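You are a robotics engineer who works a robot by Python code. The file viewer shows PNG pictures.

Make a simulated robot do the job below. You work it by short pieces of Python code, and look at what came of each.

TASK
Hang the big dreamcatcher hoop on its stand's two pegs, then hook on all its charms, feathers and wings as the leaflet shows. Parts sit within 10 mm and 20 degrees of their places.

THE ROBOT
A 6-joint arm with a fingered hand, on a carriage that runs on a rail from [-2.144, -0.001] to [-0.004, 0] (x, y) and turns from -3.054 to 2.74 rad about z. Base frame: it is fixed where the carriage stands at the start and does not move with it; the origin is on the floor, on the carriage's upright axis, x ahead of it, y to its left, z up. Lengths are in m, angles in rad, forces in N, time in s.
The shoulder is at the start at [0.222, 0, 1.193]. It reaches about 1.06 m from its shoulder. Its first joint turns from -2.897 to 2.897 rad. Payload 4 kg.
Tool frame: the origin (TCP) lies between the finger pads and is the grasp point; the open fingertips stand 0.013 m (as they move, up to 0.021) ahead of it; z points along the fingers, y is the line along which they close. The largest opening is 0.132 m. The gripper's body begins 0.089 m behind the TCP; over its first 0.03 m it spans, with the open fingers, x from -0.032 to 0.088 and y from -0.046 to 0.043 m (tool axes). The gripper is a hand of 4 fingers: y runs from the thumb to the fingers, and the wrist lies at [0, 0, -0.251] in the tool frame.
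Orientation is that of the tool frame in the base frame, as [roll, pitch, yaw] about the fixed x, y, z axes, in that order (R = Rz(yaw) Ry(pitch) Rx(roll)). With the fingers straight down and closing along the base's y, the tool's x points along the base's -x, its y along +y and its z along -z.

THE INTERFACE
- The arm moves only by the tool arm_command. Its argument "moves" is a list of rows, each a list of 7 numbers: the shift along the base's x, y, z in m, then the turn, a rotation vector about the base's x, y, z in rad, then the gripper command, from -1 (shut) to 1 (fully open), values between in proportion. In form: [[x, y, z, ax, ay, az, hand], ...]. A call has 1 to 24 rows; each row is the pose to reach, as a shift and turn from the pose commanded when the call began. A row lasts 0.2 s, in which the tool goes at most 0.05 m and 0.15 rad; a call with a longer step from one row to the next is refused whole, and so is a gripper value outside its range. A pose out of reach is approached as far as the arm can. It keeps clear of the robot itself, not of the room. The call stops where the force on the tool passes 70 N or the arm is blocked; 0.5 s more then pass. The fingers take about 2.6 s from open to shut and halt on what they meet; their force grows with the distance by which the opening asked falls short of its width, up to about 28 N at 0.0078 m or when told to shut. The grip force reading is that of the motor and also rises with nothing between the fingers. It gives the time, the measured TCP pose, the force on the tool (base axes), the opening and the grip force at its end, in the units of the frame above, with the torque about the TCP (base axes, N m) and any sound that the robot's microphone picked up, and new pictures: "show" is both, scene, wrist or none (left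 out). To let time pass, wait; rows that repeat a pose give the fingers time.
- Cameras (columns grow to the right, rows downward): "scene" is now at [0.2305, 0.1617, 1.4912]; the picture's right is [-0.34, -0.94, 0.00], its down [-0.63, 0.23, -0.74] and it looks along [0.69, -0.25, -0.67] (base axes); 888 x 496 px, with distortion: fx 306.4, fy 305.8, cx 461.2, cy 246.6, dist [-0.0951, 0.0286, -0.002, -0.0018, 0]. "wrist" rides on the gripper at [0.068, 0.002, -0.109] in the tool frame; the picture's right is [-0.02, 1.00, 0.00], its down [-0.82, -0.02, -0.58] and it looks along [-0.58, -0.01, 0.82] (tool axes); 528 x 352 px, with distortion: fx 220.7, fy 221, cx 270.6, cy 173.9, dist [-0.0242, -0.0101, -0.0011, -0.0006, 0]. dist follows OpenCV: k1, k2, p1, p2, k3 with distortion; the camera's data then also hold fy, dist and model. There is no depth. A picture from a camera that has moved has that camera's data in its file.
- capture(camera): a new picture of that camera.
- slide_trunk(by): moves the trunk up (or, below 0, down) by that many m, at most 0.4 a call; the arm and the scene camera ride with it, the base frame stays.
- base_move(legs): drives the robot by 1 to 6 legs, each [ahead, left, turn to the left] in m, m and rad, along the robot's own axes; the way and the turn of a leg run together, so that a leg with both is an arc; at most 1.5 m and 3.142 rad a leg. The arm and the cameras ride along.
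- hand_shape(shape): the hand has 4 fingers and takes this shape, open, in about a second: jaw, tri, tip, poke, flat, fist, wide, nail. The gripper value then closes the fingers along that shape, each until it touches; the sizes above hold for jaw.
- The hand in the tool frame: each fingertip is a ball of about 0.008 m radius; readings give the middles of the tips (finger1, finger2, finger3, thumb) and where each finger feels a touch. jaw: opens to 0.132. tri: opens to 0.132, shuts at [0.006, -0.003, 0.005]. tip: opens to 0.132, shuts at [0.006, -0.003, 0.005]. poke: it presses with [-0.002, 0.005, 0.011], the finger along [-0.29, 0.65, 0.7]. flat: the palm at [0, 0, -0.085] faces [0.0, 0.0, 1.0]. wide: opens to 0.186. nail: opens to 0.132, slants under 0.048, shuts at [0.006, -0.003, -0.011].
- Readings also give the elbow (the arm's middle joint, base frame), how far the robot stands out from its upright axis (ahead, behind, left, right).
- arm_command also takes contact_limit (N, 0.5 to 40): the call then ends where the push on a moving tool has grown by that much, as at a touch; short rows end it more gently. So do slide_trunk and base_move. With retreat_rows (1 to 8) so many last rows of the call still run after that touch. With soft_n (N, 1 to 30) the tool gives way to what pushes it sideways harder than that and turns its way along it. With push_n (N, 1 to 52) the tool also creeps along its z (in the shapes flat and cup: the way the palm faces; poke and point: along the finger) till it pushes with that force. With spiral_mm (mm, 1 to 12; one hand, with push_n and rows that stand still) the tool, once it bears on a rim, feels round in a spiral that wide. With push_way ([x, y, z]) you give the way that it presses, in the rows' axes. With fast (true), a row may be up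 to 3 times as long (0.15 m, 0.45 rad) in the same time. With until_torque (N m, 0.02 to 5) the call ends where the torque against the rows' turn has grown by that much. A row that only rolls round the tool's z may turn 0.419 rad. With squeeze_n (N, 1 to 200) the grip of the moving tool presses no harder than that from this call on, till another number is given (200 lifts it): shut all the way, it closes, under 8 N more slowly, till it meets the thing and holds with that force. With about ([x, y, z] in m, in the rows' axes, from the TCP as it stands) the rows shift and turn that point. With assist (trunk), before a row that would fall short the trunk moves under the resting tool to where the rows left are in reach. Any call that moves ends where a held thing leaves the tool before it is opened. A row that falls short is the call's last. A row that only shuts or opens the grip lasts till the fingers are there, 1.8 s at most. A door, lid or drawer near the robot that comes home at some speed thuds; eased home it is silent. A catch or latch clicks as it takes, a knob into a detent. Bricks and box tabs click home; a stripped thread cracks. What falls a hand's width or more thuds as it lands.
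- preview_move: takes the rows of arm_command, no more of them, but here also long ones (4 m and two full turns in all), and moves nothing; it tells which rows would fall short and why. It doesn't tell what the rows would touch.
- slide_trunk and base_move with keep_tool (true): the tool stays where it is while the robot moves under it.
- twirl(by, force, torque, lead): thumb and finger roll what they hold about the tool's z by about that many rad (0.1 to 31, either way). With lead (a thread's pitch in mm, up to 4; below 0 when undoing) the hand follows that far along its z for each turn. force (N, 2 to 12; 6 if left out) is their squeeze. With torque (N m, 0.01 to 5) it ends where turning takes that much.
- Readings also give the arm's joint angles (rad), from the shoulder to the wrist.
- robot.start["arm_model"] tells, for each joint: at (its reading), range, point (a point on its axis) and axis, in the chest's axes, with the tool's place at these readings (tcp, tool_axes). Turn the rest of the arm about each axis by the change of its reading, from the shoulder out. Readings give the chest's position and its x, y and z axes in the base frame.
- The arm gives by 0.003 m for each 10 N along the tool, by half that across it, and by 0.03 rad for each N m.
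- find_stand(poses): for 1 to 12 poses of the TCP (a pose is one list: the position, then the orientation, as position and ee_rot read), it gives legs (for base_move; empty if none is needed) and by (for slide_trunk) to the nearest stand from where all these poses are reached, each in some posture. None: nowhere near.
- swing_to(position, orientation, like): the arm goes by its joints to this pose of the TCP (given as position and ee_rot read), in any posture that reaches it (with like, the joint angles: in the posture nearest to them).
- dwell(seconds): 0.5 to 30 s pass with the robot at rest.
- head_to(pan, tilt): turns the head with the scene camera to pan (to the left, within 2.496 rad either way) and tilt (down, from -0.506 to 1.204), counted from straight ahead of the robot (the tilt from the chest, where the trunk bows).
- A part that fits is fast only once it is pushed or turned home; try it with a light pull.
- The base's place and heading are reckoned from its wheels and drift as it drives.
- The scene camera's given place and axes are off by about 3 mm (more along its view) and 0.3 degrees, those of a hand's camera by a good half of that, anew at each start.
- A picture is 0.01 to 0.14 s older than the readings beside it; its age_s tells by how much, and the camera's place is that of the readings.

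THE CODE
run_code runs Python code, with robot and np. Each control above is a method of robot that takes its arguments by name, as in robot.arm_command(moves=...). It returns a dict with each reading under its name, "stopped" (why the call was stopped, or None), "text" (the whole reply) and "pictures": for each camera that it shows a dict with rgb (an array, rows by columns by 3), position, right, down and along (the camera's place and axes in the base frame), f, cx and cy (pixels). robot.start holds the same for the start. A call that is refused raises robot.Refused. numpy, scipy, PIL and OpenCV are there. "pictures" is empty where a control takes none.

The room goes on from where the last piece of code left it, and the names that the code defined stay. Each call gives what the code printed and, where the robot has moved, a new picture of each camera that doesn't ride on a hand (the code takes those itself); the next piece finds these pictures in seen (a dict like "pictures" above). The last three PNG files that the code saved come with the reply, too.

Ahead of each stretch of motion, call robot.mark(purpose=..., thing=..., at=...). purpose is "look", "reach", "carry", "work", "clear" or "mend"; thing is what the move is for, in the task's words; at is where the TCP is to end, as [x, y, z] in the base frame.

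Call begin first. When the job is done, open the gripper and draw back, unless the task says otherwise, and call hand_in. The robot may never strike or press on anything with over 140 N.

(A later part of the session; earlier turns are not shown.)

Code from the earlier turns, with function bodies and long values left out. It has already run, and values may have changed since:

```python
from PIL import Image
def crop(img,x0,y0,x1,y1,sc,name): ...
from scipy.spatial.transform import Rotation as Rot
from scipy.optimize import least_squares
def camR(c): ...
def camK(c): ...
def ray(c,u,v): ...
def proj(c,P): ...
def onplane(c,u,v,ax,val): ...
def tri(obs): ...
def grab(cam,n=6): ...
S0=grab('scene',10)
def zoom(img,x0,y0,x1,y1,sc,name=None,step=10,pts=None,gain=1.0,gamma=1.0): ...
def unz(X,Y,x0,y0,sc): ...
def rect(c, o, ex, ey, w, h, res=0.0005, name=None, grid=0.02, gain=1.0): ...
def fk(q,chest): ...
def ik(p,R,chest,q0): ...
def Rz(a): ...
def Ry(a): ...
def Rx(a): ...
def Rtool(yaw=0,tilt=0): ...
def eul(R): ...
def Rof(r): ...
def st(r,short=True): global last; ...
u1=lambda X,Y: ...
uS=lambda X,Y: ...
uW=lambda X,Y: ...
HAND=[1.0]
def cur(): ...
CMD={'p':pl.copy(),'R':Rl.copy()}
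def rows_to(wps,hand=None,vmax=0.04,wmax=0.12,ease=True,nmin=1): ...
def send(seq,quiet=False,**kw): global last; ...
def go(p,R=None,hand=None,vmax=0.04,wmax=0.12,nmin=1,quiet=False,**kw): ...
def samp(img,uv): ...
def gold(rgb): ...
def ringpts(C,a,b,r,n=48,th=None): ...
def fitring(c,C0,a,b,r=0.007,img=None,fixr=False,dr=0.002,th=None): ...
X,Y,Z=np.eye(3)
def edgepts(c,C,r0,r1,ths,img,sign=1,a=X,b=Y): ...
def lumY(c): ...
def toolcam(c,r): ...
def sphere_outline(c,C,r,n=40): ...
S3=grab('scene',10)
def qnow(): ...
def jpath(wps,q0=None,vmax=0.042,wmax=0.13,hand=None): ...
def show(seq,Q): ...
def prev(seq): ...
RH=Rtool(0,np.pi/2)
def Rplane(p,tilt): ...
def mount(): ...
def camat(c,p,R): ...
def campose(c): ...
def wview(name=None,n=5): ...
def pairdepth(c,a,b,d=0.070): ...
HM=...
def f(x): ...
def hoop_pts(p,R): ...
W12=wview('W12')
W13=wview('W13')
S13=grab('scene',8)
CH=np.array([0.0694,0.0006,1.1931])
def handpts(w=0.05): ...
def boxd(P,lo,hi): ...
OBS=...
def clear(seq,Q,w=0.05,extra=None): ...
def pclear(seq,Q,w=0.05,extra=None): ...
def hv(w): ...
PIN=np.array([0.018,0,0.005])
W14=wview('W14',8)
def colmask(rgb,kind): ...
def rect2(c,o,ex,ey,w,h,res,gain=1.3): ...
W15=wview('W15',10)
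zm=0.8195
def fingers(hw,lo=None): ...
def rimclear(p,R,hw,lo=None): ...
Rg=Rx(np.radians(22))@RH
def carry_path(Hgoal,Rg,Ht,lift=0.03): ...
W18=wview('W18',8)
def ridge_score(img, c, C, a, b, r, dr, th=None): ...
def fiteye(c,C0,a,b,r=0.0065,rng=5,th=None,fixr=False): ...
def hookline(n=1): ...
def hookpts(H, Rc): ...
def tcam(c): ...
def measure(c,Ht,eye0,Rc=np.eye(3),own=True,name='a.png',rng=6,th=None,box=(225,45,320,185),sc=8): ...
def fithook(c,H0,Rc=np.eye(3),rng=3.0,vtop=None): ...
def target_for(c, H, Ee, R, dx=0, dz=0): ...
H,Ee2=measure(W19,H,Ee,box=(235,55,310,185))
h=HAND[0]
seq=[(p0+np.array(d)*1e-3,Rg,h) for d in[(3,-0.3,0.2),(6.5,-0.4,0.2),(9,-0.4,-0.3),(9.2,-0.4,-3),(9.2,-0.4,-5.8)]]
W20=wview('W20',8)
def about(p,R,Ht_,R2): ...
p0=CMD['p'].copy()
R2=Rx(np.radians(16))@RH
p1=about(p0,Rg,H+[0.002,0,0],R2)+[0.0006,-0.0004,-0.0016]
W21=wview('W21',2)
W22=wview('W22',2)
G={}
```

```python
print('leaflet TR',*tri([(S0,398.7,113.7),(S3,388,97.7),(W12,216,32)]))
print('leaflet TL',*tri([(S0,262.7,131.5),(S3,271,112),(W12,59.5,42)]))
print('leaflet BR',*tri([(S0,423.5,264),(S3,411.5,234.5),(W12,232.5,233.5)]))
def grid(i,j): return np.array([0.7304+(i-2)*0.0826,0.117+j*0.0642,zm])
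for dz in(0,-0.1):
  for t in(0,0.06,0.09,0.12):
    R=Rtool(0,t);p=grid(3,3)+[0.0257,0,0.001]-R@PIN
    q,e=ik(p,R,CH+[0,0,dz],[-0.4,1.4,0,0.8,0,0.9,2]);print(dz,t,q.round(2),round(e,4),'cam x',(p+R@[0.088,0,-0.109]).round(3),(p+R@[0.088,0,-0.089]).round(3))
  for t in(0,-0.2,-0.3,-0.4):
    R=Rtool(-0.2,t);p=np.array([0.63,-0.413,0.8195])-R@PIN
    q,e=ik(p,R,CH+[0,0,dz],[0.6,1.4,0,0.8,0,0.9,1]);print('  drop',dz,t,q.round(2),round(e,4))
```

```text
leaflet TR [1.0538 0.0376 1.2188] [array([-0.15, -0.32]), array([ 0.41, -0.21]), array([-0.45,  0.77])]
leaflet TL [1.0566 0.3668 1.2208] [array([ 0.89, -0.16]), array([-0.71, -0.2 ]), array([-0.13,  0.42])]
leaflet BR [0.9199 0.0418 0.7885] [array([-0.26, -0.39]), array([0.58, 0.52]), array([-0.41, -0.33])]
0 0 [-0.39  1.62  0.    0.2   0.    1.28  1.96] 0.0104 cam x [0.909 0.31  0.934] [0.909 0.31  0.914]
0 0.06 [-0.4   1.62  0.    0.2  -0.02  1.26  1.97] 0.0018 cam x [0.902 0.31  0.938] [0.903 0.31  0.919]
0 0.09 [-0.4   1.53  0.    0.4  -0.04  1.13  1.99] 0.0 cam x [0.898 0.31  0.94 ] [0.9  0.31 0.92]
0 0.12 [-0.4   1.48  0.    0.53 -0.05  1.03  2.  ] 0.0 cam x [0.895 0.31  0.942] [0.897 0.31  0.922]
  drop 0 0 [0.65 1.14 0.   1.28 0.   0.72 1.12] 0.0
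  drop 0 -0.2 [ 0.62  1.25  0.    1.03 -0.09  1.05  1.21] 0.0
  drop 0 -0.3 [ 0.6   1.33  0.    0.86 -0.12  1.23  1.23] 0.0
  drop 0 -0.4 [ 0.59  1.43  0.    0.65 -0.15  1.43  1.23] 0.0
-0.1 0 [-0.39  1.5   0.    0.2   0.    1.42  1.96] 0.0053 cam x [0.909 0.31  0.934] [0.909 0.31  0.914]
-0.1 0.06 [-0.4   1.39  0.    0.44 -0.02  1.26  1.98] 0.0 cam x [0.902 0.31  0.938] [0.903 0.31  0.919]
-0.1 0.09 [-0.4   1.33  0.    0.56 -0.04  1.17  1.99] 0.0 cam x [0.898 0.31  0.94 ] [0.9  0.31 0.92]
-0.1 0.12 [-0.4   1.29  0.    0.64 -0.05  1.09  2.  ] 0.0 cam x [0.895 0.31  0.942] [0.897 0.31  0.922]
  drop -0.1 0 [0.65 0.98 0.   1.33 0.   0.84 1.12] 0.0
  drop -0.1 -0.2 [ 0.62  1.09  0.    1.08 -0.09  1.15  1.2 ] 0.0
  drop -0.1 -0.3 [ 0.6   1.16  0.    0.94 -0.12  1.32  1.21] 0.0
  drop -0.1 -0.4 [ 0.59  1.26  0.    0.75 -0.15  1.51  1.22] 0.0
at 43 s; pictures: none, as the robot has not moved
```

```python
OBS['leaflet']=([0.94,0.04,0.8],[1.1,0.39,1.25]);OBS['table']=([0.505,-1.4,0],[1.1,0.4,0.826]);OBS['dream']=([0.709,-0.168,0.84],[0.723,0.031,1.29])
robot.mark(purpose='reach',thing='pink heart charm',at=(grid(3,3)+[0.008,0,0.005]).tolist())
c0=np.array(last['chest position'])
r=st(robot.slide_trunk(by=-0.10))
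CH=np.array(r['chest position']);CMD['p']=CMD['p']+(CH-c0);print(CMD['p'],CH)
def reach_path(pg,Rg_,hand):
    p0=CMD['p'].copy()
    far=pg[0]>0.68
    ym=p0[1]*0.3+pg[1]*0.7 if far else p0[1]*0.5+pg[1]*0.5
    if far and abs(ym+0.0675)<0.17: ym=-0.0675+np.sign(pg[1]+0.0675)*0.17
    xm=min(0.64,pg[0]+0.03) if abs(ym+0.0675)<0.22 else min(0.70,(p0[0]+pg[0])/2)
    pm=np.array([xm,ym,max(0.895,0.5*p0[2]+0.5*pg[2])]);az=np.arctan2(pm[1]-CH[1],pm[0]-CH[0]);ag=np.arctan2(pg[1],pg[0]-CH[0])
    g=[-ag,1.1,0,1.3,0,0.8,1.57+ag+np.arctan2(-Rg_[1,0],Rg_[0,0])]
    return jpath([(pm,Rtool(az,0.75),[-az,0.7,0,2.1,0,-0.3,1.57],hand),(pg+[-0.008,0,0.028],Rg_,g,hand),(pg,Rg_,g,hand)])
Rp=Rtool(0,0.08);pinH=grid(3,3)+[0.0257,0,0.0006]
seq,Q=reach_path(pinH+[0,0,0.024]-Rp@PIN,Rp,hv(0.036));show(seq,Q);pclear(seq,Q,0.036);print(prev(seq))
```

```text
t 45.0 stop None p [0.6723, 0.0256, 1.0006] rot [-1.559, -1.291, -1.58] F [0.2, 0.5, -0.1] w 0.035 gf 0.1 q [-0.09  0.74  0.    2.56  0.09 -1.74  1.86] ch [0.1266, -0.0009, 1.0919]
[0.7278 0.0241 0.9981] [ 0.1266 -0.0009  1.0919]
[0.73  0.039 1.003] z [ 1.    0.03 -0.02] y [ 0.02 -0.97 -0.24] -0.47 [-0.09  0.72  2.41  0.07 -1.54  1.81]
[0.733 0.071 1.008] z [ 0.99  0.08 -0.09] y [ 0.07 -0.98 -0.17] -0.47 [-0.14  0.66  2.4   0.06 -1.41  1.74]
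[0.734 0.105 1.005] z [ 0.98  0.14 -0.17] y [ 0.12 -0.99 -0.11] -0.47 [-0.19  0.62  2.39  0.05 -1.26  1.68]
[0.733 0.136 0.996] z [ 0.94  0.19 -0.27] y [ 0.18 -0.98 -0.07] -0.46 [-0.24  0.58  2.36  0.04 -1.11  1.63]
[0.729 0.163 0.981] z [ 0.9   0.23 -0.37] y [ 0.23 -0.97 -0.04] -0.46 [-0.28  0.56  2.33  0.03 -0.95  1.6 ]
[0.723 0.186 0.965] z [ 0.85  0.25 -0.47] y [ 0.28 -0.96 -0.02] -0.46 [-0.31  0.55  2.3   0.02 -0.79  1.59]
[0.716 0.204 0.948] z [ 0.78  0.27 -0.57] y [ 0.32 -0.95 -0.01] -0.46 [-0.34  0.55  2.26  0.01 -0.63  1.58]
[0.707 0.217 0.933] z [ 0.7   0.26 -0.66] y [ 0.35 -0.94 -0.  ] -0.46 [-0.36  0.55  2.21  0.01 -0.46  1.57]
[0.699 0.226 0.92 ] z [ 0.61  0.24 -0.75] y [ 0.37 -0.93 -0.  ] -0.45 [-0.38  0.55  2.16 -0.   -0.29  1.57]
[0.703 0.236 0.912] z [ 0.53  0.22 -0.82] y [ 0.36 -0.93 -0.01] -0.45 [-0.39  0.57  2.07 -0.01 -0.11  1.6 ]
[0.717 0.248 0.907] z [ 0.45  0.19 -0.87] y [ 0.33 -0.94 -0.03] -0.45 [-0.4   0.61  1.94 -0.01  0.08  1.65]
[0.733 0.26  0.905] z [ 0.37  0.16 -0.91] y [ 0.29 -0.96 -0.05] -0.45 [-0.41  0.66  1.8  -0.02  0.26  1.72]
[0.751 0.272 0.905] z [ 0.3   0.12 -0.95] y [ 0.23 -0.97 -0.05] -0.45 [-0.42  0.72  1.65 -0.02  0.44  1.79]
[0.769 0.283 0.905] z [ 0.23  0.08 -0.97] y [ 0.16 -0.99 -0.05] -0.45 [-0.42  0.79  1.49 -0.03  0.62  1.86]
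[0.786 0.294 0.904] z [ 0.16  0.04 -0.99] y [ 0.09 -1.   -0.03] -0.45 [-0.43  0.87  1.31 -0.04  0.8   1.94]
[0.802 0.304 0.894] z [ 0.1   0.01 -1.  ] y [ 0.02 -1.   -0.01] -0.45 [-0.44  0.97  1.12 -0.04  0.96  2.01]
[0.816 0.31  0.863] z [ 0.08 -0.   -1.  ] y [-0. -1.  0.] -0.45 [-0.43  1.07  1.01 -0.04  0.99  2.03]
[0.82  0.31  0.848] z [ 0.08  0.   -1.  ] y [ 0. -1.  0.] -0.45 [-0.43  1.1   0.99 -0.04  0.98  2.02]
   dream [-11, -9, 17, 44, 70, 92, 109, 123, 133, 139, 134, 137, 141, 145, 149, 153, 152, 150]
   wall [301, 276, 246, 219, 193, 171, 152, 138, 129, 118, 104, 90, 77, 64, 50, 31, 23, 23]
   table [120, 140, 149, 140, 127, 111, 96, 81, 70, 62, 58, 57, 58, 60, 61, 52, 22, 6]
   leaflet [196, 189, 185, 184, 185, 188, 193, 200, 207, 202, 189, 163, 134, 105, 78, 54, 38, 34]
would fall short: row 11, 12, 13, 14, 15, 16, 17, 18 (row 11: the arm can't take that pose from this posture; short by 0.004 m and 0.017 rad; another posture of the arm reaches the last pose; with assist the robot looks for a place from which the rows are in reach)
fingertips at the last pose, as now bent (base frame): [[0.783, 0.286, 0.846], [0.747, 0.286, 0.843], [0.747, 0.336, 0.843], [0.784, 0.337, 0.846]]
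at 45 s; pictures: scene
```

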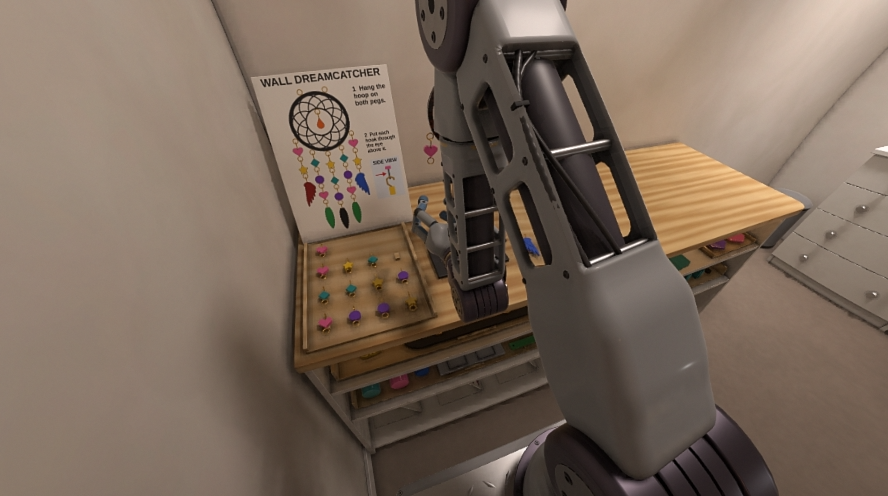

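```python
print(last['chest axes'],last['trunk travel left (down, up)'])
CMD['p']=np.array([0.6715,0.0255,1.0000])
print(fk(last['joint angles'],CH)[0],cur()[0])
Rp=Rtool(0,0);pinH=grid(3,3)+[0.0257,0,0.0]
seq,Q=reach_path(pinH+[0,0,0.024]-Rp@PIN,Rp,hv(0.036));show(seq,Q);pclear(seq,Q,0.036);print(prev(seq))
```

```text
[[1.0, -0.0012, 0.0], [0.0012, 1.0, 0.0], [0.0, 0.0, 1.0]] [-0.408, 0.22]
[0.6708 0.0253 1.0008] [0.6723 0.0256 1.0006]
[0.674 0.038 1.   ] z [ 1.    0.02 -0.03] y [ 0.02 -0.97 -0.25] -0.47 [-0.11  0.71  2.56  0.08 -1.67  1.83]
[0.678 0.065 0.997] z [ 0.99  0.08 -0.1 ] y [ 0.06 -0.98 -0.19] -0.47 [-0.15  0.66  2.55  0.07 -1.54  1.77]
[0.683 0.096 0.99 ] z [ 0.97  0.14 -0.19] y [ 0.11 -0.98 -0.13] -0.47 [-0.2   0.62  2.52  0.05 -1.38  1.71]
[0.687 0.125 0.979] z [ 0.94  0.19 -0.28] y [ 0.17 -0.98 -0.09] -0.46 [-0.24  0.59  2.49  0.04 -1.22  1.66]
[0.691 0.153 0.966] z [ 0.9   0.23 -0.38] y [ 0.23 -0.97 -0.05] -0.46 [-0.28  0.57  2.44  0.03 -1.04  1.62]
[0.694 0.178 0.953] z [ 0.84  0.26 -0.48] y [ 0.28 -0.96 -0.03] -0.46 [-0.31  0.55  2.38  0.01 -0.86  1.6 ]
[0.697 0.199 0.94 ] z [ 0.78  0.27 -0.57] y [ 0.32 -0.95 -0.01] -0.46 [-0.34  0.55  2.31  0.01 -0.68  1.58]
[0.699 0.214 0.93 ] z [ 0.71  0.27 -0.66] y [ 0.35 -0.94 -0.  ] -0.46 [-0.36  0.54  2.24  0.   -0.5   1.57]
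[0.7   0.225 0.924] z [ 0.63  0.25 -0.73] y [ 0.37 -0.93 -0.  ] -0.45 [-0.37  0.54  2.17 -0.   -0.32  1.57]
[0.707 0.234 0.919] z [ 0.55  0.22 -0.8 ] y [ 0.36 -0.93 -0.01] -0.45 [-0.38  0.56  2.08 -0.   -0.14  1.59]
[0.72  0.245 0.915] z [ 0.48  0.2  -0.86] y [ 0.34 -0.94 -0.03] -0.45 [-0.39  0.59  1.96 -0.    0.05  1.63]
[0.735 0.256 0.913] z [ 0.4   0.17 -0.9 ] y [ 0.3  -0.95 -0.05] -0.45 [-0.4   0.64  1.83 -0.    0.23  1.68]
[0.75  0.266 0.912] z [ 0.32  0.14 -0.94] y [ 0.25 -0.97 -0.05] -0.45 [-0.4   0.69  1.68 -0.    0.41  1.73]
[0.764 0.277 0.912] z [ 0.24  0.1  -0.97] y [ 0.2  -0.98 -0.06] -0.45 [-0.41  0.76  1.53 -0.    0.59  1.79]
[0.778 0.287 0.912] z [ 0.16  0.07 -0.99] y [ 0.13 -0.99 -0.05] -0.45 [-0.42  0.83  1.36 -0.    0.77  1.86]
[0.79  0.296 0.909] z [ 0.08  0.03 -1.  ] y [ 0.07 -1.   -0.03] -0.45 [-0.42  0.92  1.18  0.    0.95  1.92]
[0.803 0.305 0.895] z [ 0.01  0.01 -1.  ] y [ 0.01 -1.   -0.01] -0.45 [-0.42  1.03  1.    0.    1.1   1.98]
[0.817 0.31  0.864] z [-0. -0. -1.] y [-0. -1.  0.] -0.45 [-0.42  1.12  0.89  0.    1.13  1.99]
[0.821 0.31  0.848] z [ 0.  0. -1.] y [ 0. -1.  0.] -0.45 [-0.42  1.16  0.86  0.    1.12  1.99]
   dream [20, 14, 32, 52, 73, 92, 110, 122, 131, 138, 132, 132, 135, 138, 142, 144, 146, 145, 144]
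   wall [300, 281, 255, 230, 204, 179, 158, 141, 130, 120, 108, 95, 83, 71, 60, 46, 30, 23, 23]
   table [126, 135, 133, 123, 111, 99, 87, 79, 73, 69, 66, 65, 65, 66, 68, 66, 55, 24, 9]
   leaflet [252, 244, 237, 230, 223, 217, 212, 209, 206, 198, 185, 165, 138, 111, 87, 64, 43, 28, 24]
every row is in reach
fingertips at the last pose, as now bent (base frame): [[0.839, 0.285, 0.843], [0.803, 0.285, 0.843], [0.803, 0.335, 0.843], [0.84, 0.336, 0.843]]
at 45 s; pictures: scene
```

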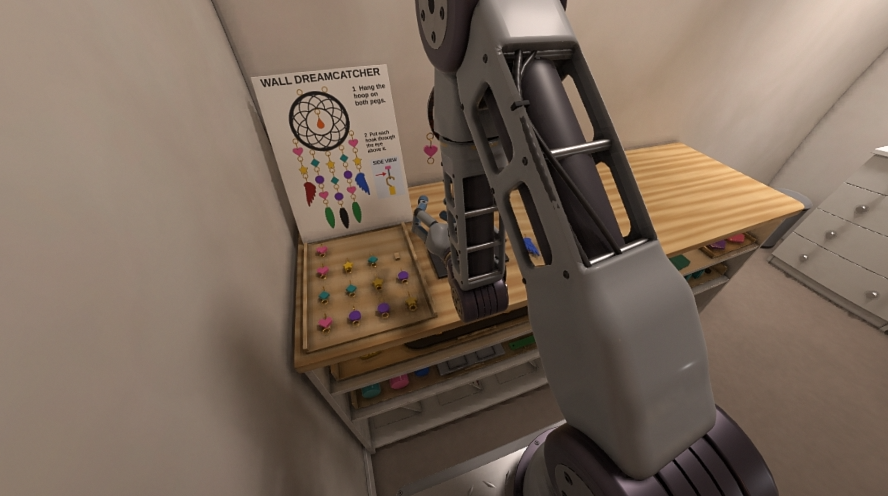

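```python
def brief(r): print('t',r['t'],'stop',r['stopped'],'p',r['position'],'err',(1e3*(cur()[0]-CMD['p'])).round(1),'F',r['contact_force'],'w',r['width'],'gf',r['gripper_force'],'touch',r.get('touch'),'ch',r['chest position'],[ (k,r[k]) for k in r if 'sound' in k or 'heard' in k])
def run(seq,**kw):
    r=send(seq,quiet=True,**kw);brief(r);return r
def look_pick(E0,name='a.png'):
    c=wview(None,8)
    C,rr,sc=fiteye(c,E0,X,Y,rng=4,fixr=False);print('eye',C,round(rr,4),round(sc,2),'shift',(1e3*(C-E0)).round(1),'pose-cmd',(1e3*(c['p']-c['p_cmd'])).round(1))
    o=C+[0.055,0.03,0.0]
    a=rect2(c,o+[0,0,0.0035],-Y,-X,0.06,0.07,0.0001)
    pts=[(*q,(0,255,0)) for q in proj(c,ringpts(C,X,Y,rr,24))]+[(*q,(255,0,0)) for q in proj(c,hookpts(C+[0.045,0,0],np.array([X,-Y,-Z]).T))]
    b=zoom(c['rgb'],200,50,340,190,5,None,20,pts=pts,gamma=0.8)
    Image.fromarray(np.hstack([a,b])).save(name)
    return c,C
r=run(seq)
Wp,Cp=look_pick(grid(3,3))
```

```text
t 49.3 stop None p [0.8204, 0.3089, 0.8487] err [-0.3 -0.7  0.2] F [0.4, 0.5, -0.3] w 0.0358 gf 0.1 touch None ch [0.1265, -0.0009, 1.092] []
eye [0.8122 0.3097 0.8195] 0.0067 0.63 shift [-0.8  0.1  0. ] pose-cmd [ 0.6 -0.6  0.4]
at 49 s; pictures: scene, a.png
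```

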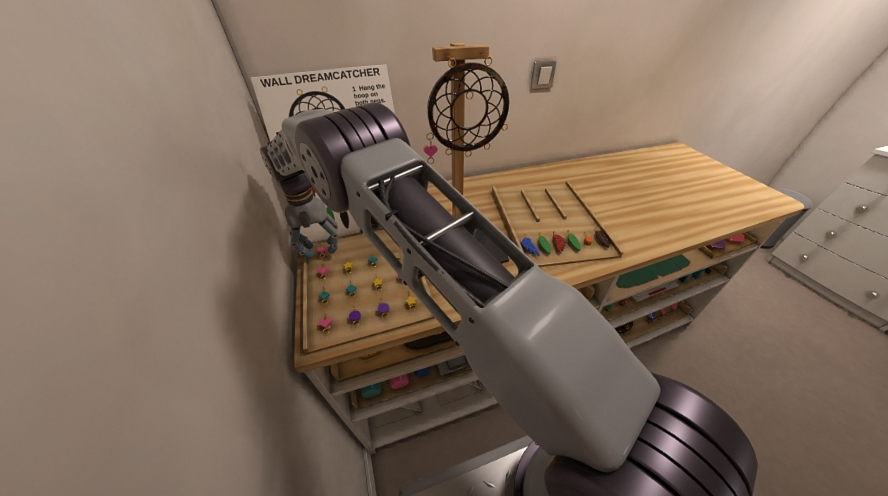

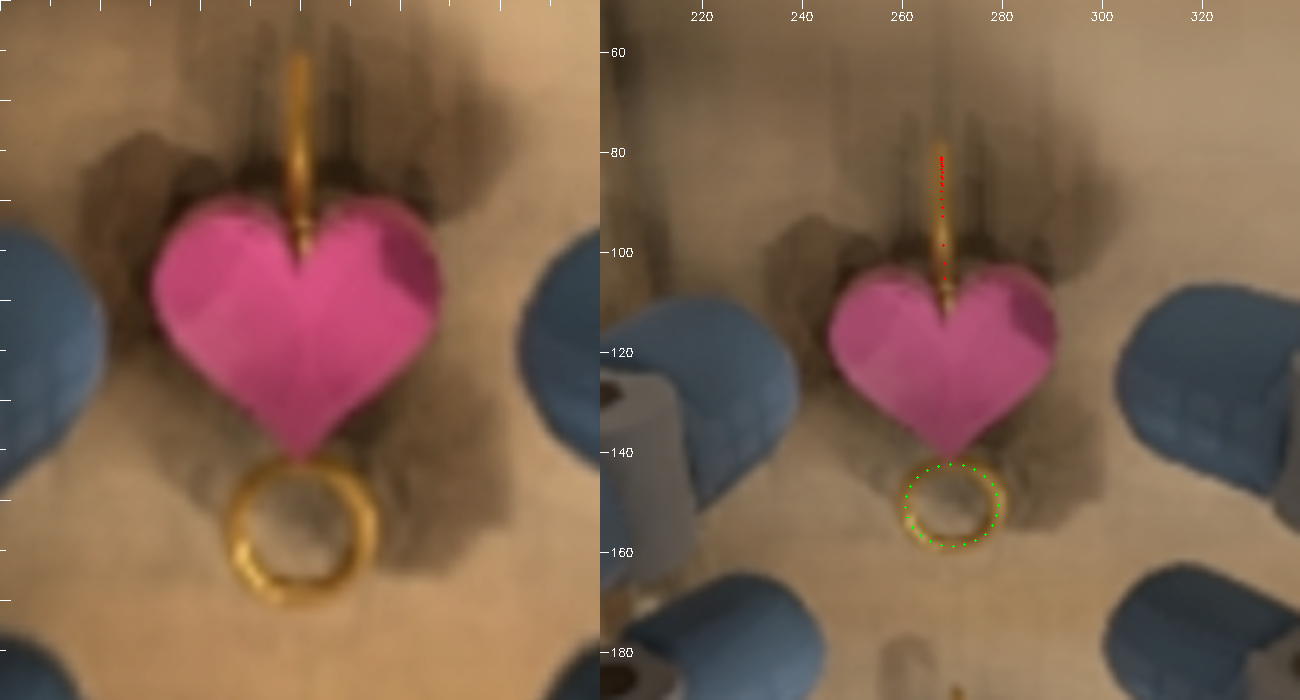

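```python
def pick(c,C,u,R,wclose,dy=0.0006,dz=0.0,sq=8,name='a.png',side=None):
    up=R[:,0].copy();up[2]=0;up/=np.linalg.norm(up)
    pin=C+u*up-dy*R[:,1]*1+[0,0,dz]
    p1=pin-R@PIN-0.5*(c['p']-c['p_cmd'])
    seq=rows_to([(p1,R)],vmax=0.011)
    r=run(seq)
    r=run([(p1,R,hv(wclose))],squeeze_n=sq);print(r['fingertips'])
    c2=wview(None,4)
    if name: zoom(c2['rgb'],190,50,350,210,5,name,20,gamma=0.7)
    return c2
Wg=pick(Wp,Cp,0.0257,Rp,0.022,dy=0.0003)
H,_=measure(Wg,np.array([0.0373,0.001,0.006]),None,name='a.png',box=(225,65,320,195),sc=7)
```

```text
t 50.4 stop None p [0.8219, 0.3094, 0.8251] err [ 2.3 -0.8  0.8] F [-0.6, -0.5, 0.4] w 0.0358 gf 0.1 touch [None, None, [-0.0184, -0.04, 0.0021], None] ch [0.1265, -0.0009, 1.092] []
t 51.5 stop None p [0.8202, 0.3112, 0.8244] err [0.6 1.  0.1] F [0.0, -0.3, -0.3] w 0.0248 gf 4.5 touch [[0.017, 0.0139, 0.0051], None, None, [0.0175, -0.015, 0.0051]] ch [0.1266, -0.0009, 1.0919] []
[[0.0178, 0.0196, 0.0048], [-0.0184, 0.0127, 0.0036], [-0.0175, -0.0141, 0.0031], [0.0195, -0.0204, 0.0059]]
  top px [269.6  89.8]
hook [0.0357 0.0006 0.006 ] dH mm [-1.6 -0.4  0. ] scores 0.81 0.24
own eye [-0.01    0.0008  0.006 ] 0.0065 0.71 len 0.0457
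at 52 s; pictures: scene, a.png
```

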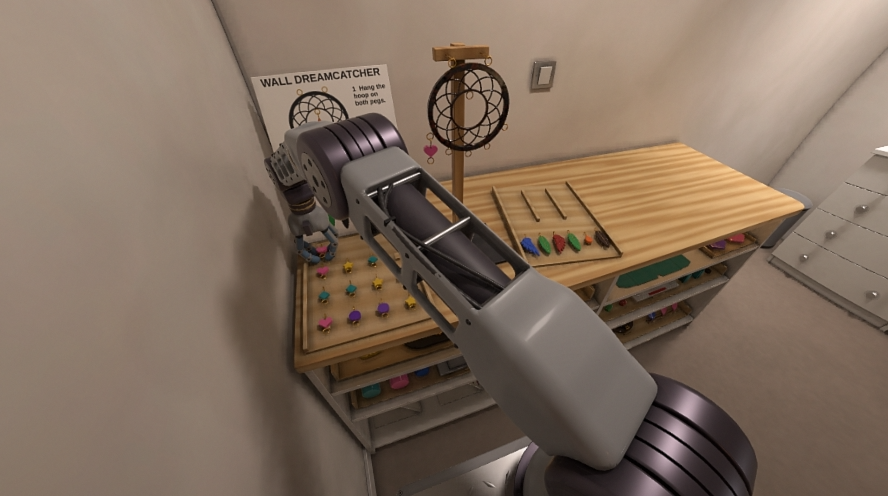

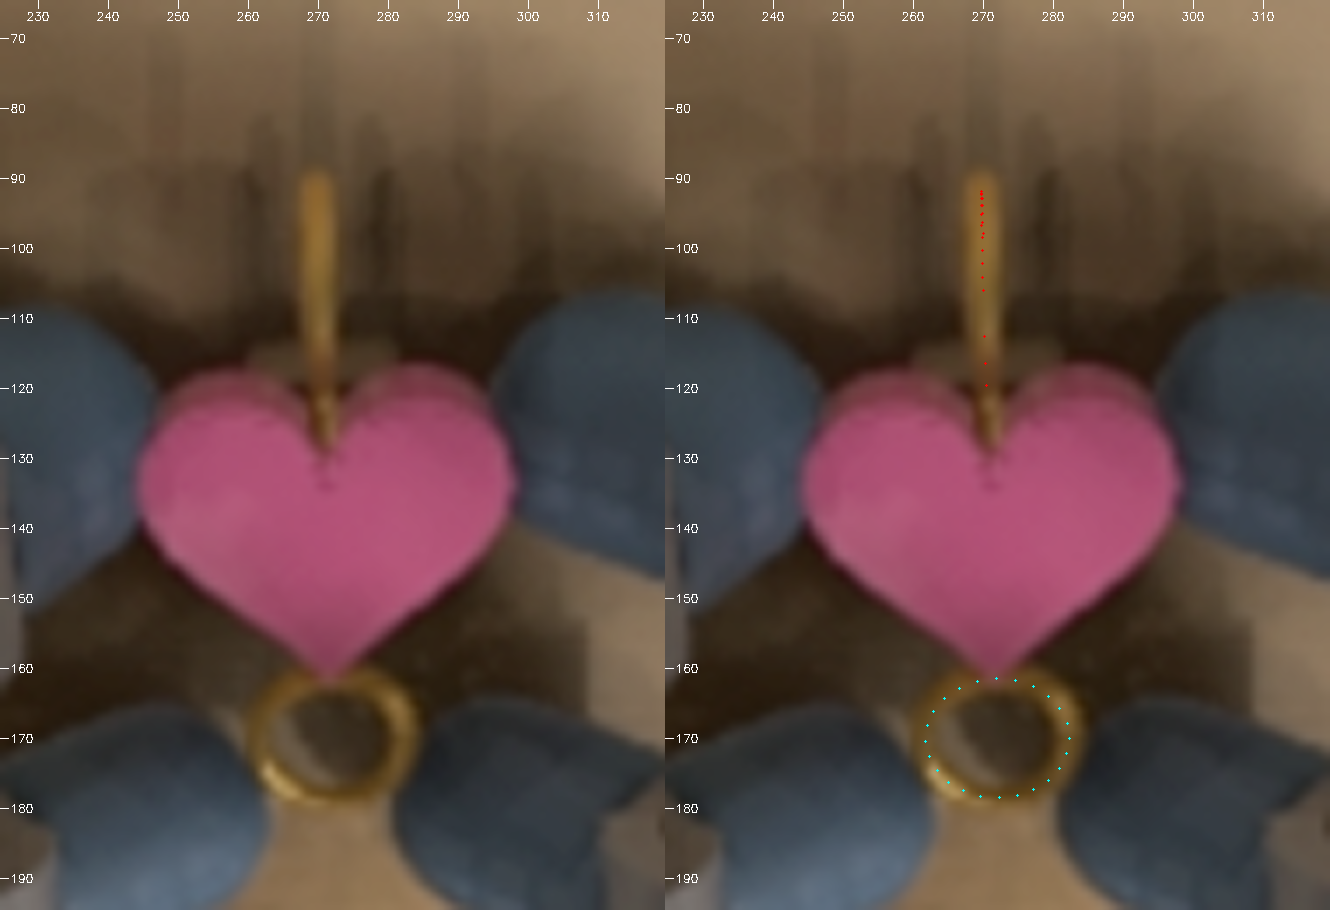

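```python
Ht=np.array([0.0362,0.0006,0.004])
Rg=Rx(np.radians(-22))@RH
e5=np.array([0.7165,-0.1497,1.1462])
robot.mark(purpose='carry',thing='pink heart charm',at=(e5-[0,0,0.0065]-Rg@Ht).tolist())
p0=CMD['p'].copy();pm=np.array([0.71,0.235,0.915]);pe=np.array([0.66,0.13,0.975])
seq,Q=jpath([(p0+[0,0,0.03],Rp,None),(pm,Rplane(pm,0.62),[-0.38,0.56,0,2.1,0,-0.15,1.57]),(pe,Rplane(pe,1.05),None)]);pclear(seq,Q,0.025,np.array([[0.04,0,0.006,0.006]]));t=prev(seq);print(t[:60])
if t.startswith('every'):
    r=run(seq)
    r=st(robot.slide_trunk(by=0.10));CH=np.array(r['chest position'])
    CMD['p']=CMD['p']+[0,0,0.10];print((cur()[0]-CMD['p']).round(4),Rot.from_matrix(cur()[1]@CMD['R'].T).as_rotvec())
```

```text
wall [23, 24, 36, 44, 55, 68, 84, 100, 116, 135, 159, 187, 213, 224]
   table [0, 33, 59, 64, 64, 62, 61, 61, 65, 73, 84, 99, 115, 122]
   leaflet [26, 24, 33, 52, 78, 108, 138, 164, 188, 206, 220, 234, 245, 250]
every row is in reach
fingertips at the last pose, as now be
t 54.8 stop None p [0.66, 0.1293, 0.9767] err [ 0.  -0.7  1.7] F [0.6, 0.3, -0.2] w 0.0219 gf 4.5 touch [[0.0167, 0.0141, 0.0048], [-0.0121, 0.0062, -0.0014], [-0.0129, -0.0058, -0.0011], [0.0174, -0.0155, 0.0053]] ch [0.1266, -0.0009, 1.0919] []
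t 56.5 stop None p [0.6607, 0.1307, 1.0748] rot [3.141, -1.049, 0.24] F [-0.5, -0.3, -1.5] w 0.0235 gf 2.7 q [-0.21  0.5   0.    2.34 -0.04 -0.75  1.58] ch [0.0704, 0.0004, 1.1929]
    touch [[0.0166, 0.0143, 0.0048], None, None, [0.0165, -0.0153, 0.0052]]
[ 0.0007  0.0007 -0.0002] [-0.0005  0.0009 -0.0012]
at 57 s; pictures: scene
```

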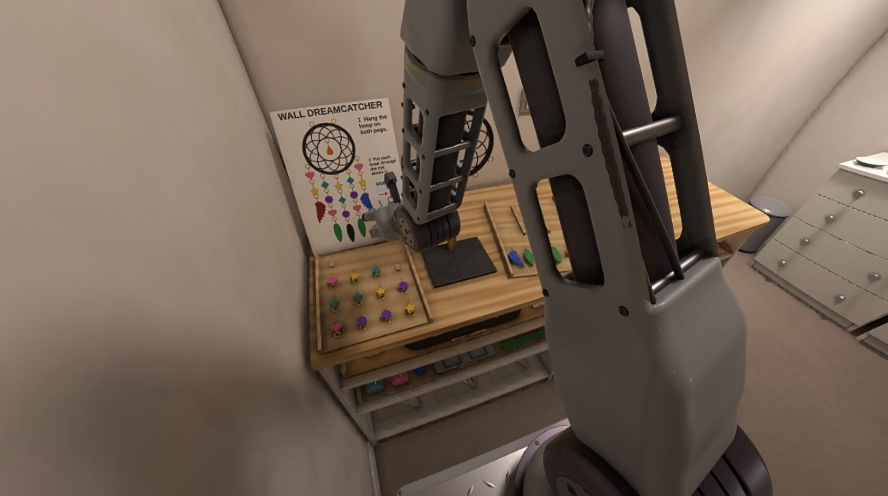

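```python
CMD['p']=CMD['p']+[0.0005,0.0003,0]
pg=e5-[0.022,0,0]-Rg@Ht
g=[0.4,0.7,0,2.3,-0.4,-1.4,1.2]
seq,Q=jpath([([0.65,-0.02,1.10],Rx(-0.15)@Rtool(0,1.32),None),(pg+[-0.028,0.022,-0.001],Rx(-0.34)@Rtool(0,1.53),g),(pg,Rg,g)]);pclear(seq,Q,0.025,np.array([[0.04,0,0.006,0.006]]));t=prev(seq);print(t[:30])
r=run(seq);print(r['fingertips'])
Wh=wview(None,8)
H,Ee=measure(Wh,Ht,e5,box=(230,50,315,190),sc=7)
```

```text
dream [66, 44, 37, 37, 37, 36, 35, 18, 4]
every row is in reach
fingerti
t 58.8 stop None p [0.6937, -0.1631, 1.1119] err [ 3.2 -0.4 -0.5] F [-0.4, 0.1, 0.1] w 0.0217 gf 1.5 touch [[0.0176, 0.0133, 0.0059], None, None, [0.0164, -0.0146, 0.0046]] ch [0.0705, 0.0004, 1.1929] []
[[0.0184, 0.0195, 0.0058], [-0.0184, 0.0137, 0.0042], [-0.0177, -0.0144, 0.0035], [0.019, -0.0206, 0.0049]]
  top px [268.   90.7]
hook [ 0.0358 -0.0002  0.004 ] dH mm [-0.4 -0.8  0. ] scores 0.52 0.3
own eye [-0.0087  0.0013  0.004 ] 0.0065 0.48 len 0.0445
target eye [ 0.7165 -0.1499  1.1468] 0.0066 0.58 shift mm [ 0.  -0.2  0.6]
eye-hook mm [19.5 -0.5  1.3]
at 59 s; pictures: scene, a.png
```

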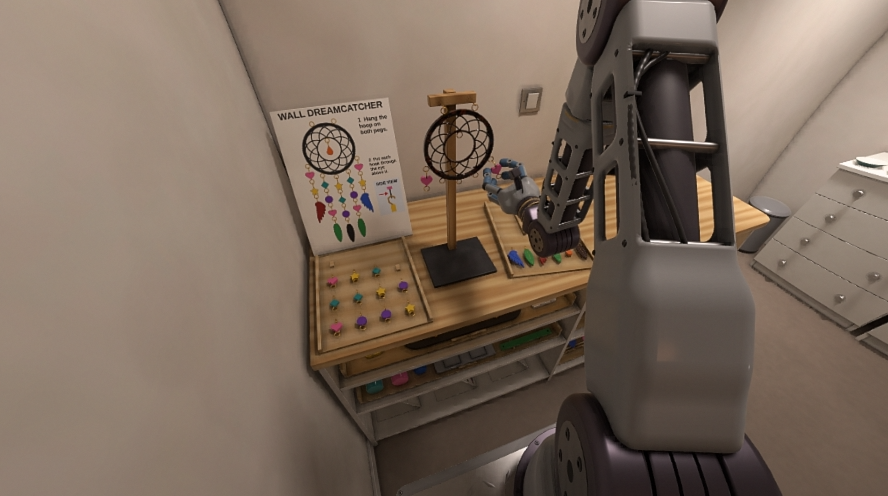

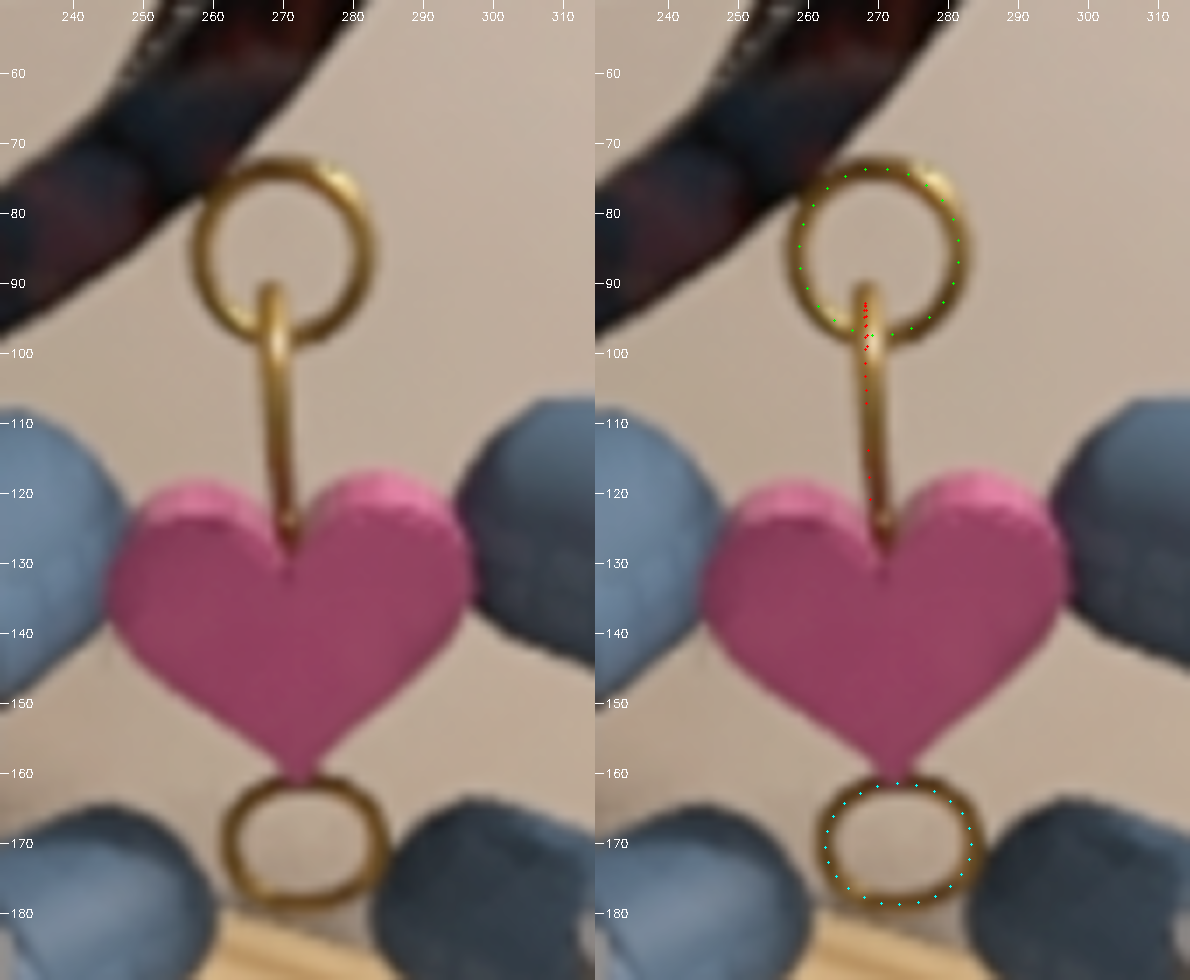

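```python
_fh=fithook
def fithook(c,H0,Rc=np.eye(3),rng=3.0,vtop=None):
    H,a,b=_fh(c,H0,Rc,rng,vtop);return H+(0.0004*Rc[:,0] if vtop is None else 0),a,b
EY={'e1':np.array([0.7165,0.0142,1.1467]),'e2':np.array([0.7165,-0.0240,1.1080]),'e3':np.array([0.7165,-0.0677,1.0971]),'e4':np.array([0.7165,-0.1116,1.1076]),'e5':np.array([0.7165,-0.1499,1.1462]),'c':np.array([0.7165,-0.068,1.2191])}
def hoopdepth(c,keys):
    o={k:fiteye(c,EY[k],Y,Z,rng=4) for k in keys}
    for k,v in o.items(): print('  ',k,v[0],round(v[1],4),round(v[2],2))
    ks=[k for k in keys if o[k][2]>0.2]
    A=np.array([o[k][0][1:] for k in ks]);B=np.array([[HM[k][1],HM[k][0]] for k in ks])
    s=np.sqrt(((B-B.mean(0))**2).sum()/((A-A.mean(0))**2).sum());d=0.7165-c['position'][0]
    print('  scale',round(s,4),'plane x',round(c['position'][0]+d*s,4))
hoopdepth(Wh,['e5','e3','e2']);hoopdepth(W18,['e1','e3','e4']);hoopdepth(W13,['e1','e5','e2','e4'])
print(Wh['p_cam'],Wh['p_read'],Wh['p_cmd'])
```

```text
e5 [ 0.7165 -0.1499  1.1468] 0.0066 0.58
   e3 [ 0.7165 -0.0676  1.0976] 0.0066 0.5
   e2 [ 0.7165 -0.0245  1.1087] 0.0065 0.48
  scale 1.0085 plane x 0.7176
   e1 [0.7165 0.0143 1.147 ] 0.0065 0.63
   e3 [ 0.7165 -0.0677  1.097 ] 0.0064 0.54
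   e4 [ 0.7165 -0.1122  1.1072] 0.0065 0.51
  scale 0.9995 plane x 0.7164
   e1 [0.7165 0.0148 1.1467] 0.0062 0.08
   e5 [ 0.7165 -0.1505  1.1455] 0.0065 0.34
   e2 [ 0.7165 -0.0247  1.1087] 0.0058 0.1
   e4 [ 0.7165 -0.1116  1.1072] 0.0063 0.22
  scale 1.0019 plane x 0.7168
[ 0.6928 -0.1629  1.1129] [ 0.6937 -0.1631  1.1119] [ 0.6905 -0.1627  1.1124]
at 59 s; pictures: none, as the robot has not moved
```

```python
def insert(c,H,Ee,R2=None,drop=0.0061,dxx=0.0004,name='a.png',own=True,Rc=np.eye(3),box=(230,50,315,190),th=None):
    R=CMD['R'].copy();h=HAND[0];p0=CMD['p'].copy()
    pt=target_for(c,H,Ee,R,dxx);gap=pt[0]-p0[0]
    xs=[x for x in(-0.0145,-0.009,-0.0045) if x>-gap+0.002]
    seq=[]
    if xs[0]>-0.008: xs=[-gap+0.0005]+xs
    for x in xs: seq.append((pt+[x,0,0],R,h))
    seq.append((pt+[-0.0003,0,-0.0003],R,h))
    R2=R if R2 is None else R2
    for a in(0.5,1.0):
        Ra=Rot.from_rotvec(a*Rot.from_matrix(R2@R.T).as_rotvec()).as_matrix()@R
        seq.append((about(pt,R,H+0.002*Rc[:,0],Ra)+[0,0,-drop*a],Ra,h))
    r=run(seq)
    c2=wview(None,6)
    H2,E2=measure(c2,H,Ee,Rc=Rc,own=own,name=name,box=box,sc=7,rng=4,th=th)
    return c2,H2,E2
Wi,H2,E2=insert(Wh,H+[0.0004,0,0],Ee,Rx(np.radians(-16))@RH)
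```

```text
t 60.5 stop None p [0.7105, -0.159, 1.1049] err [ 0.1  0.5 -1. ] F [0.2, 0.3, 0.0] w 0.0231 gf 3.4 touch [[0.0175, 0.0136, 0.0051], None, None, [0.0159, -0.014, 0.0049]] ch [0.0706, 0.0005, 1.1928] []
  top px [268.3  90.6]
hook [0.0362 0.     0.004 ] dH mm [0.  0.2 0. ] scores 0.69 0.26
own eye [-0.0086  0.0014  0.004 ] 0.0064 0.49 len 0.0448
target eye [ 0.7165 -0.1497  1.148 ] 0.0063 0.73 shift mm [0.  0.2 1.2]
eye-hook mm [1.9 0.1 8.2]
at 60 s; pictures: scene, a.png
```

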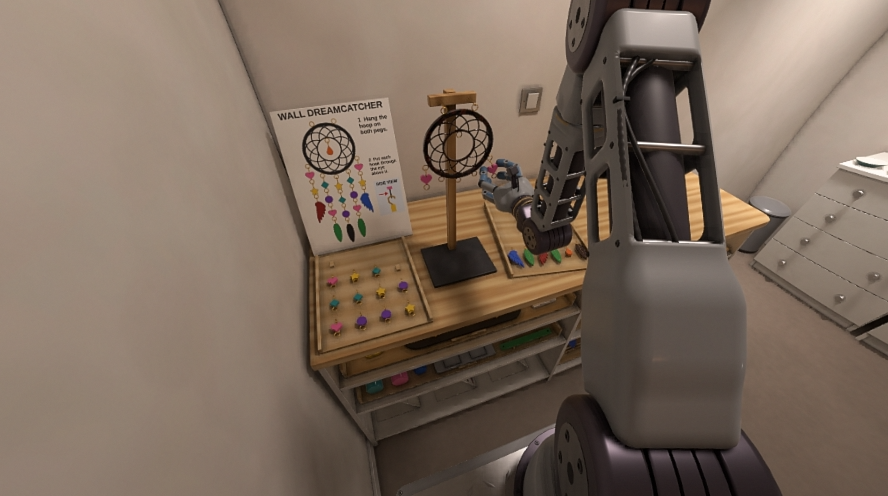

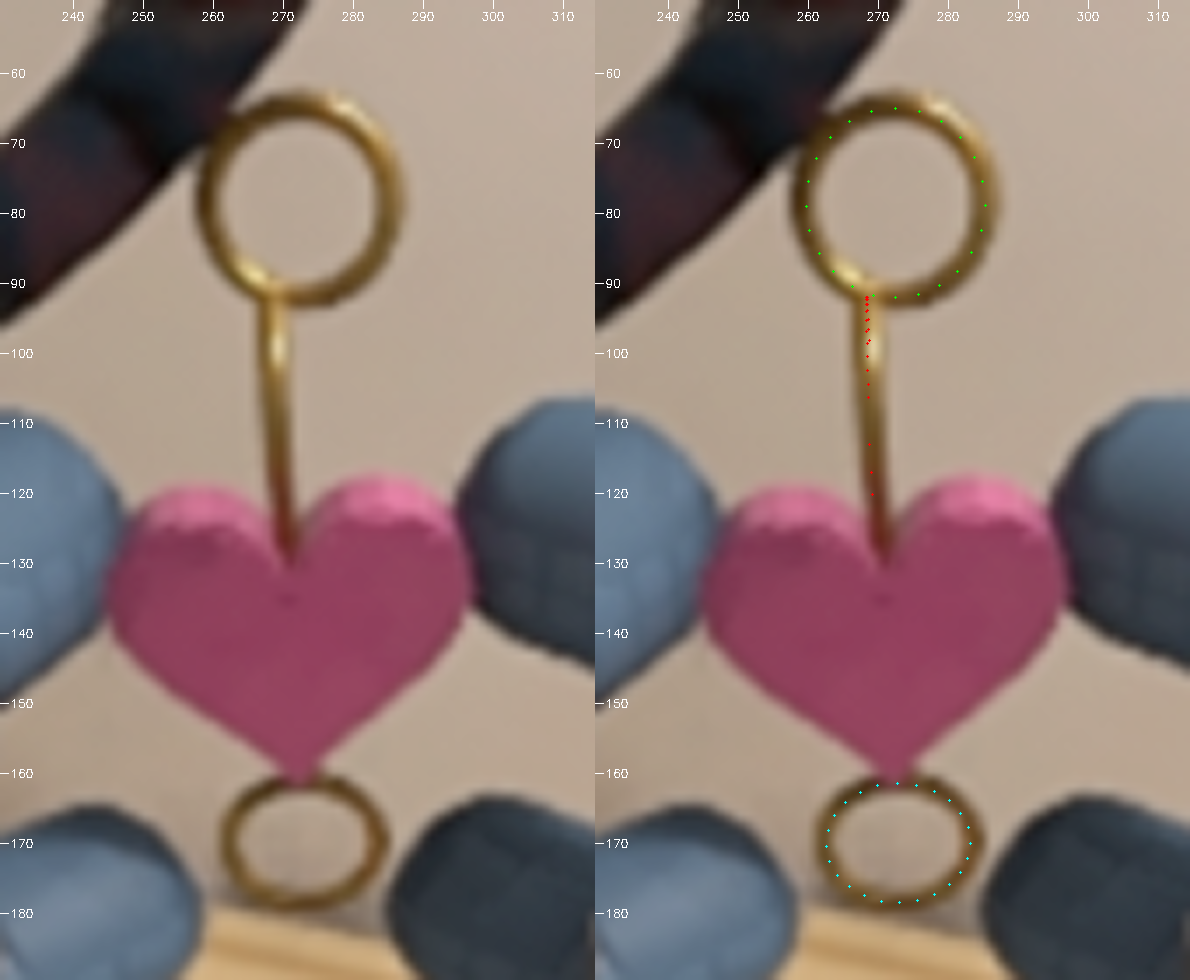

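```python
print(Wi['p_cam'],Wi['p_read'],Wi['p_cmd'])
hoopdepth(Wi,['e5','e3','e2'])
Si=grab('scene',12)
zoom(Si['rgb'],465,145,525,200,16,'a.png',10,gamma=0.8)
zoom(Wi['rgb'],0,0,528,352,2.4,'b.png',50,gamma=0.8)
```

```text
[ 0.7111 -0.1607  1.1051] [ 0.7105 -0.159   1.1049] [ 0.7104 -0.1595  1.1059]
   e5 [ 0.7165 -0.1497  1.148 ] 0.0063 0.73
   e3 [ 0.7165 -0.0649  1.095 ] 0.0059 0.12
   e2 [ 0.7165 -0.0226  1.1048] 0.0072 0.04
code52:11: RuntimeWarning: invalid value encountered in scalar divide
  s=np.sqrt(((B-B.mean(0))**2).sum()/((A-A.mean(0))**2).sum());d=0.7165-c['position'][0]
  scale nan plane x nan
at 60 s; pictures: a.png, b.png
```

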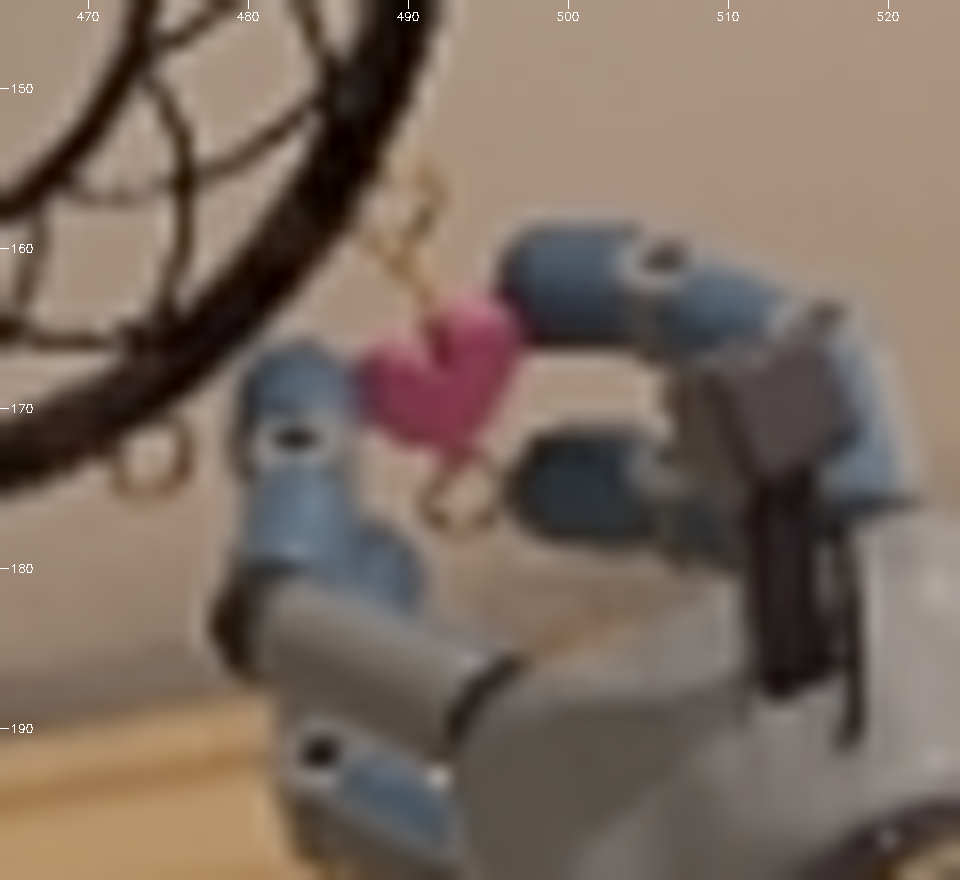

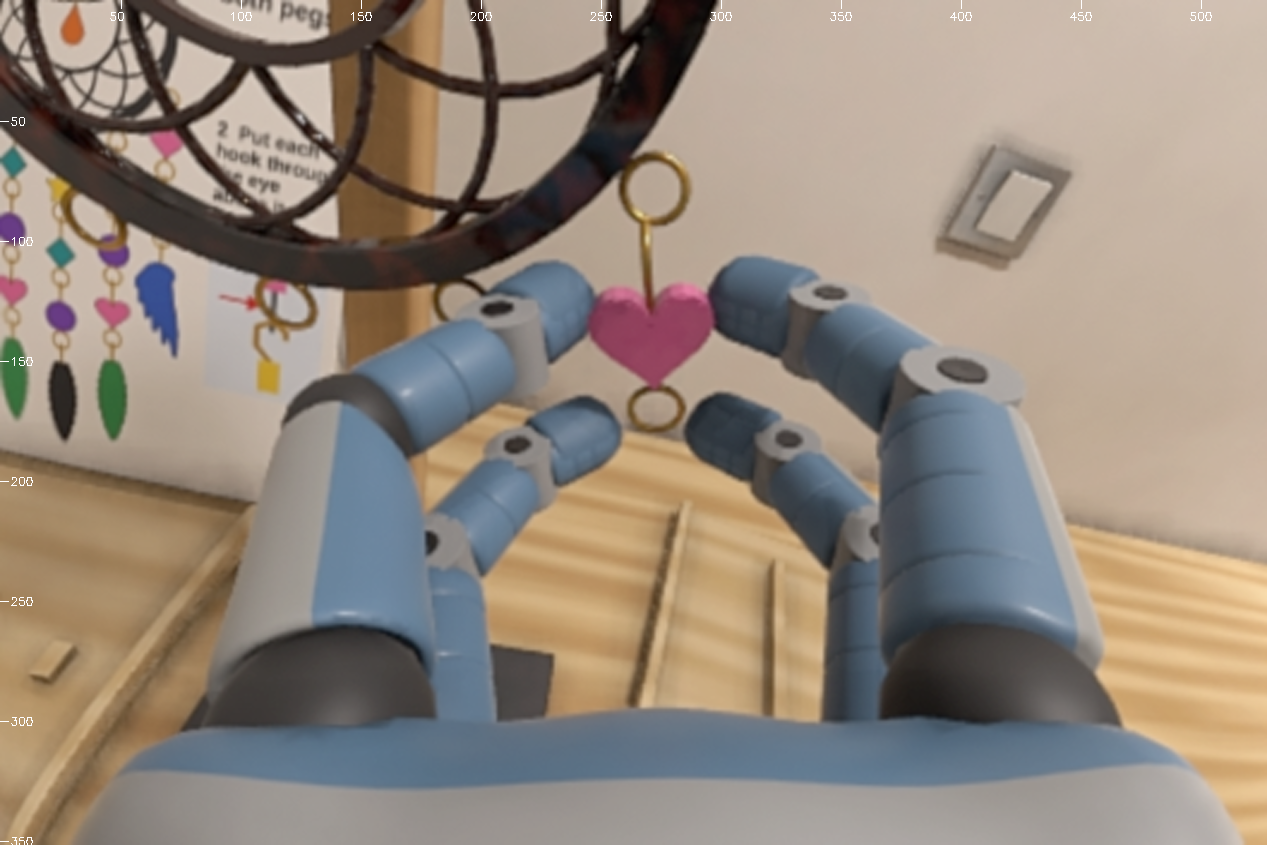

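```python
def hoop_swing(c,obs):
    # obs: {key:(u,v)}; hoop swings about the peg line (z=1.283); unknown angle + small dy,dz of my pose
    def P(k,x):
        v=np.array([0,HM[k][1],HM[k][0]+1.1907-1.283]);return np.array([0.7168,-0.0677+x[1],1.283+x[2]])+Ry(-x[0])@v
    s=least_squares(lambda x:np.concatenate([proj(c,P(k,x))[0]-np.array(uv) for k,uv in obs.items()]),[0,0,0])
    print('angle',s.x[0].round(4),'dy,dz',s.x[1:].round(4),'res',s.fun.round(1),{k:P(k,s.x) for k in obs})
obs={}
for k,uv in{'e5':(272.5,78),'e3':(118.5,125),'e2':(39,91)}.items():
    C,rr,sc=fiteye(Wi,onplane(Wi,*uv,0,0.722),Y,Z,rng=2);obs[k]=proj(Wi,C)[0];print(k,C,rr,sc)
hoop_swing(Wi,obs)
print('hook',Wi['p']+Wi['R']@H2)
a=zoom(grab('scene',1)['rgb'],410,90,510,200,6,None,10);b=zoom(S13['rgb'],410,90,510,200,6,None,10)
Image.fromarray(np.hstack([a,b])).save('a.png')
```

```text
e5 [ 0.722 -0.15   1.147] 0.0065717968627058915 0.7257355451583862
e3 [ 0.722  -0.0694  1.0993] 0.006303191749879939 0.5443538427352905
e2 [ 0.722  -0.0268  1.1117] 0.0072 0.3351203501224518
angle 0.048 dy,dz [0.0004 0.0005] res [ 0.  -1.4  0.1 -1.   0.   2.4] {'e5': array([ 0.7233, -0.1499,  1.1473]), 'e3': array([ 0.7257, -0.0673,  1.0978]), 'e2': array([ 0.7252, -0.0233,  1.1087])}
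hook [ 0.7146 -0.1498  1.1398]
at 60 s; pictures: a.png
```

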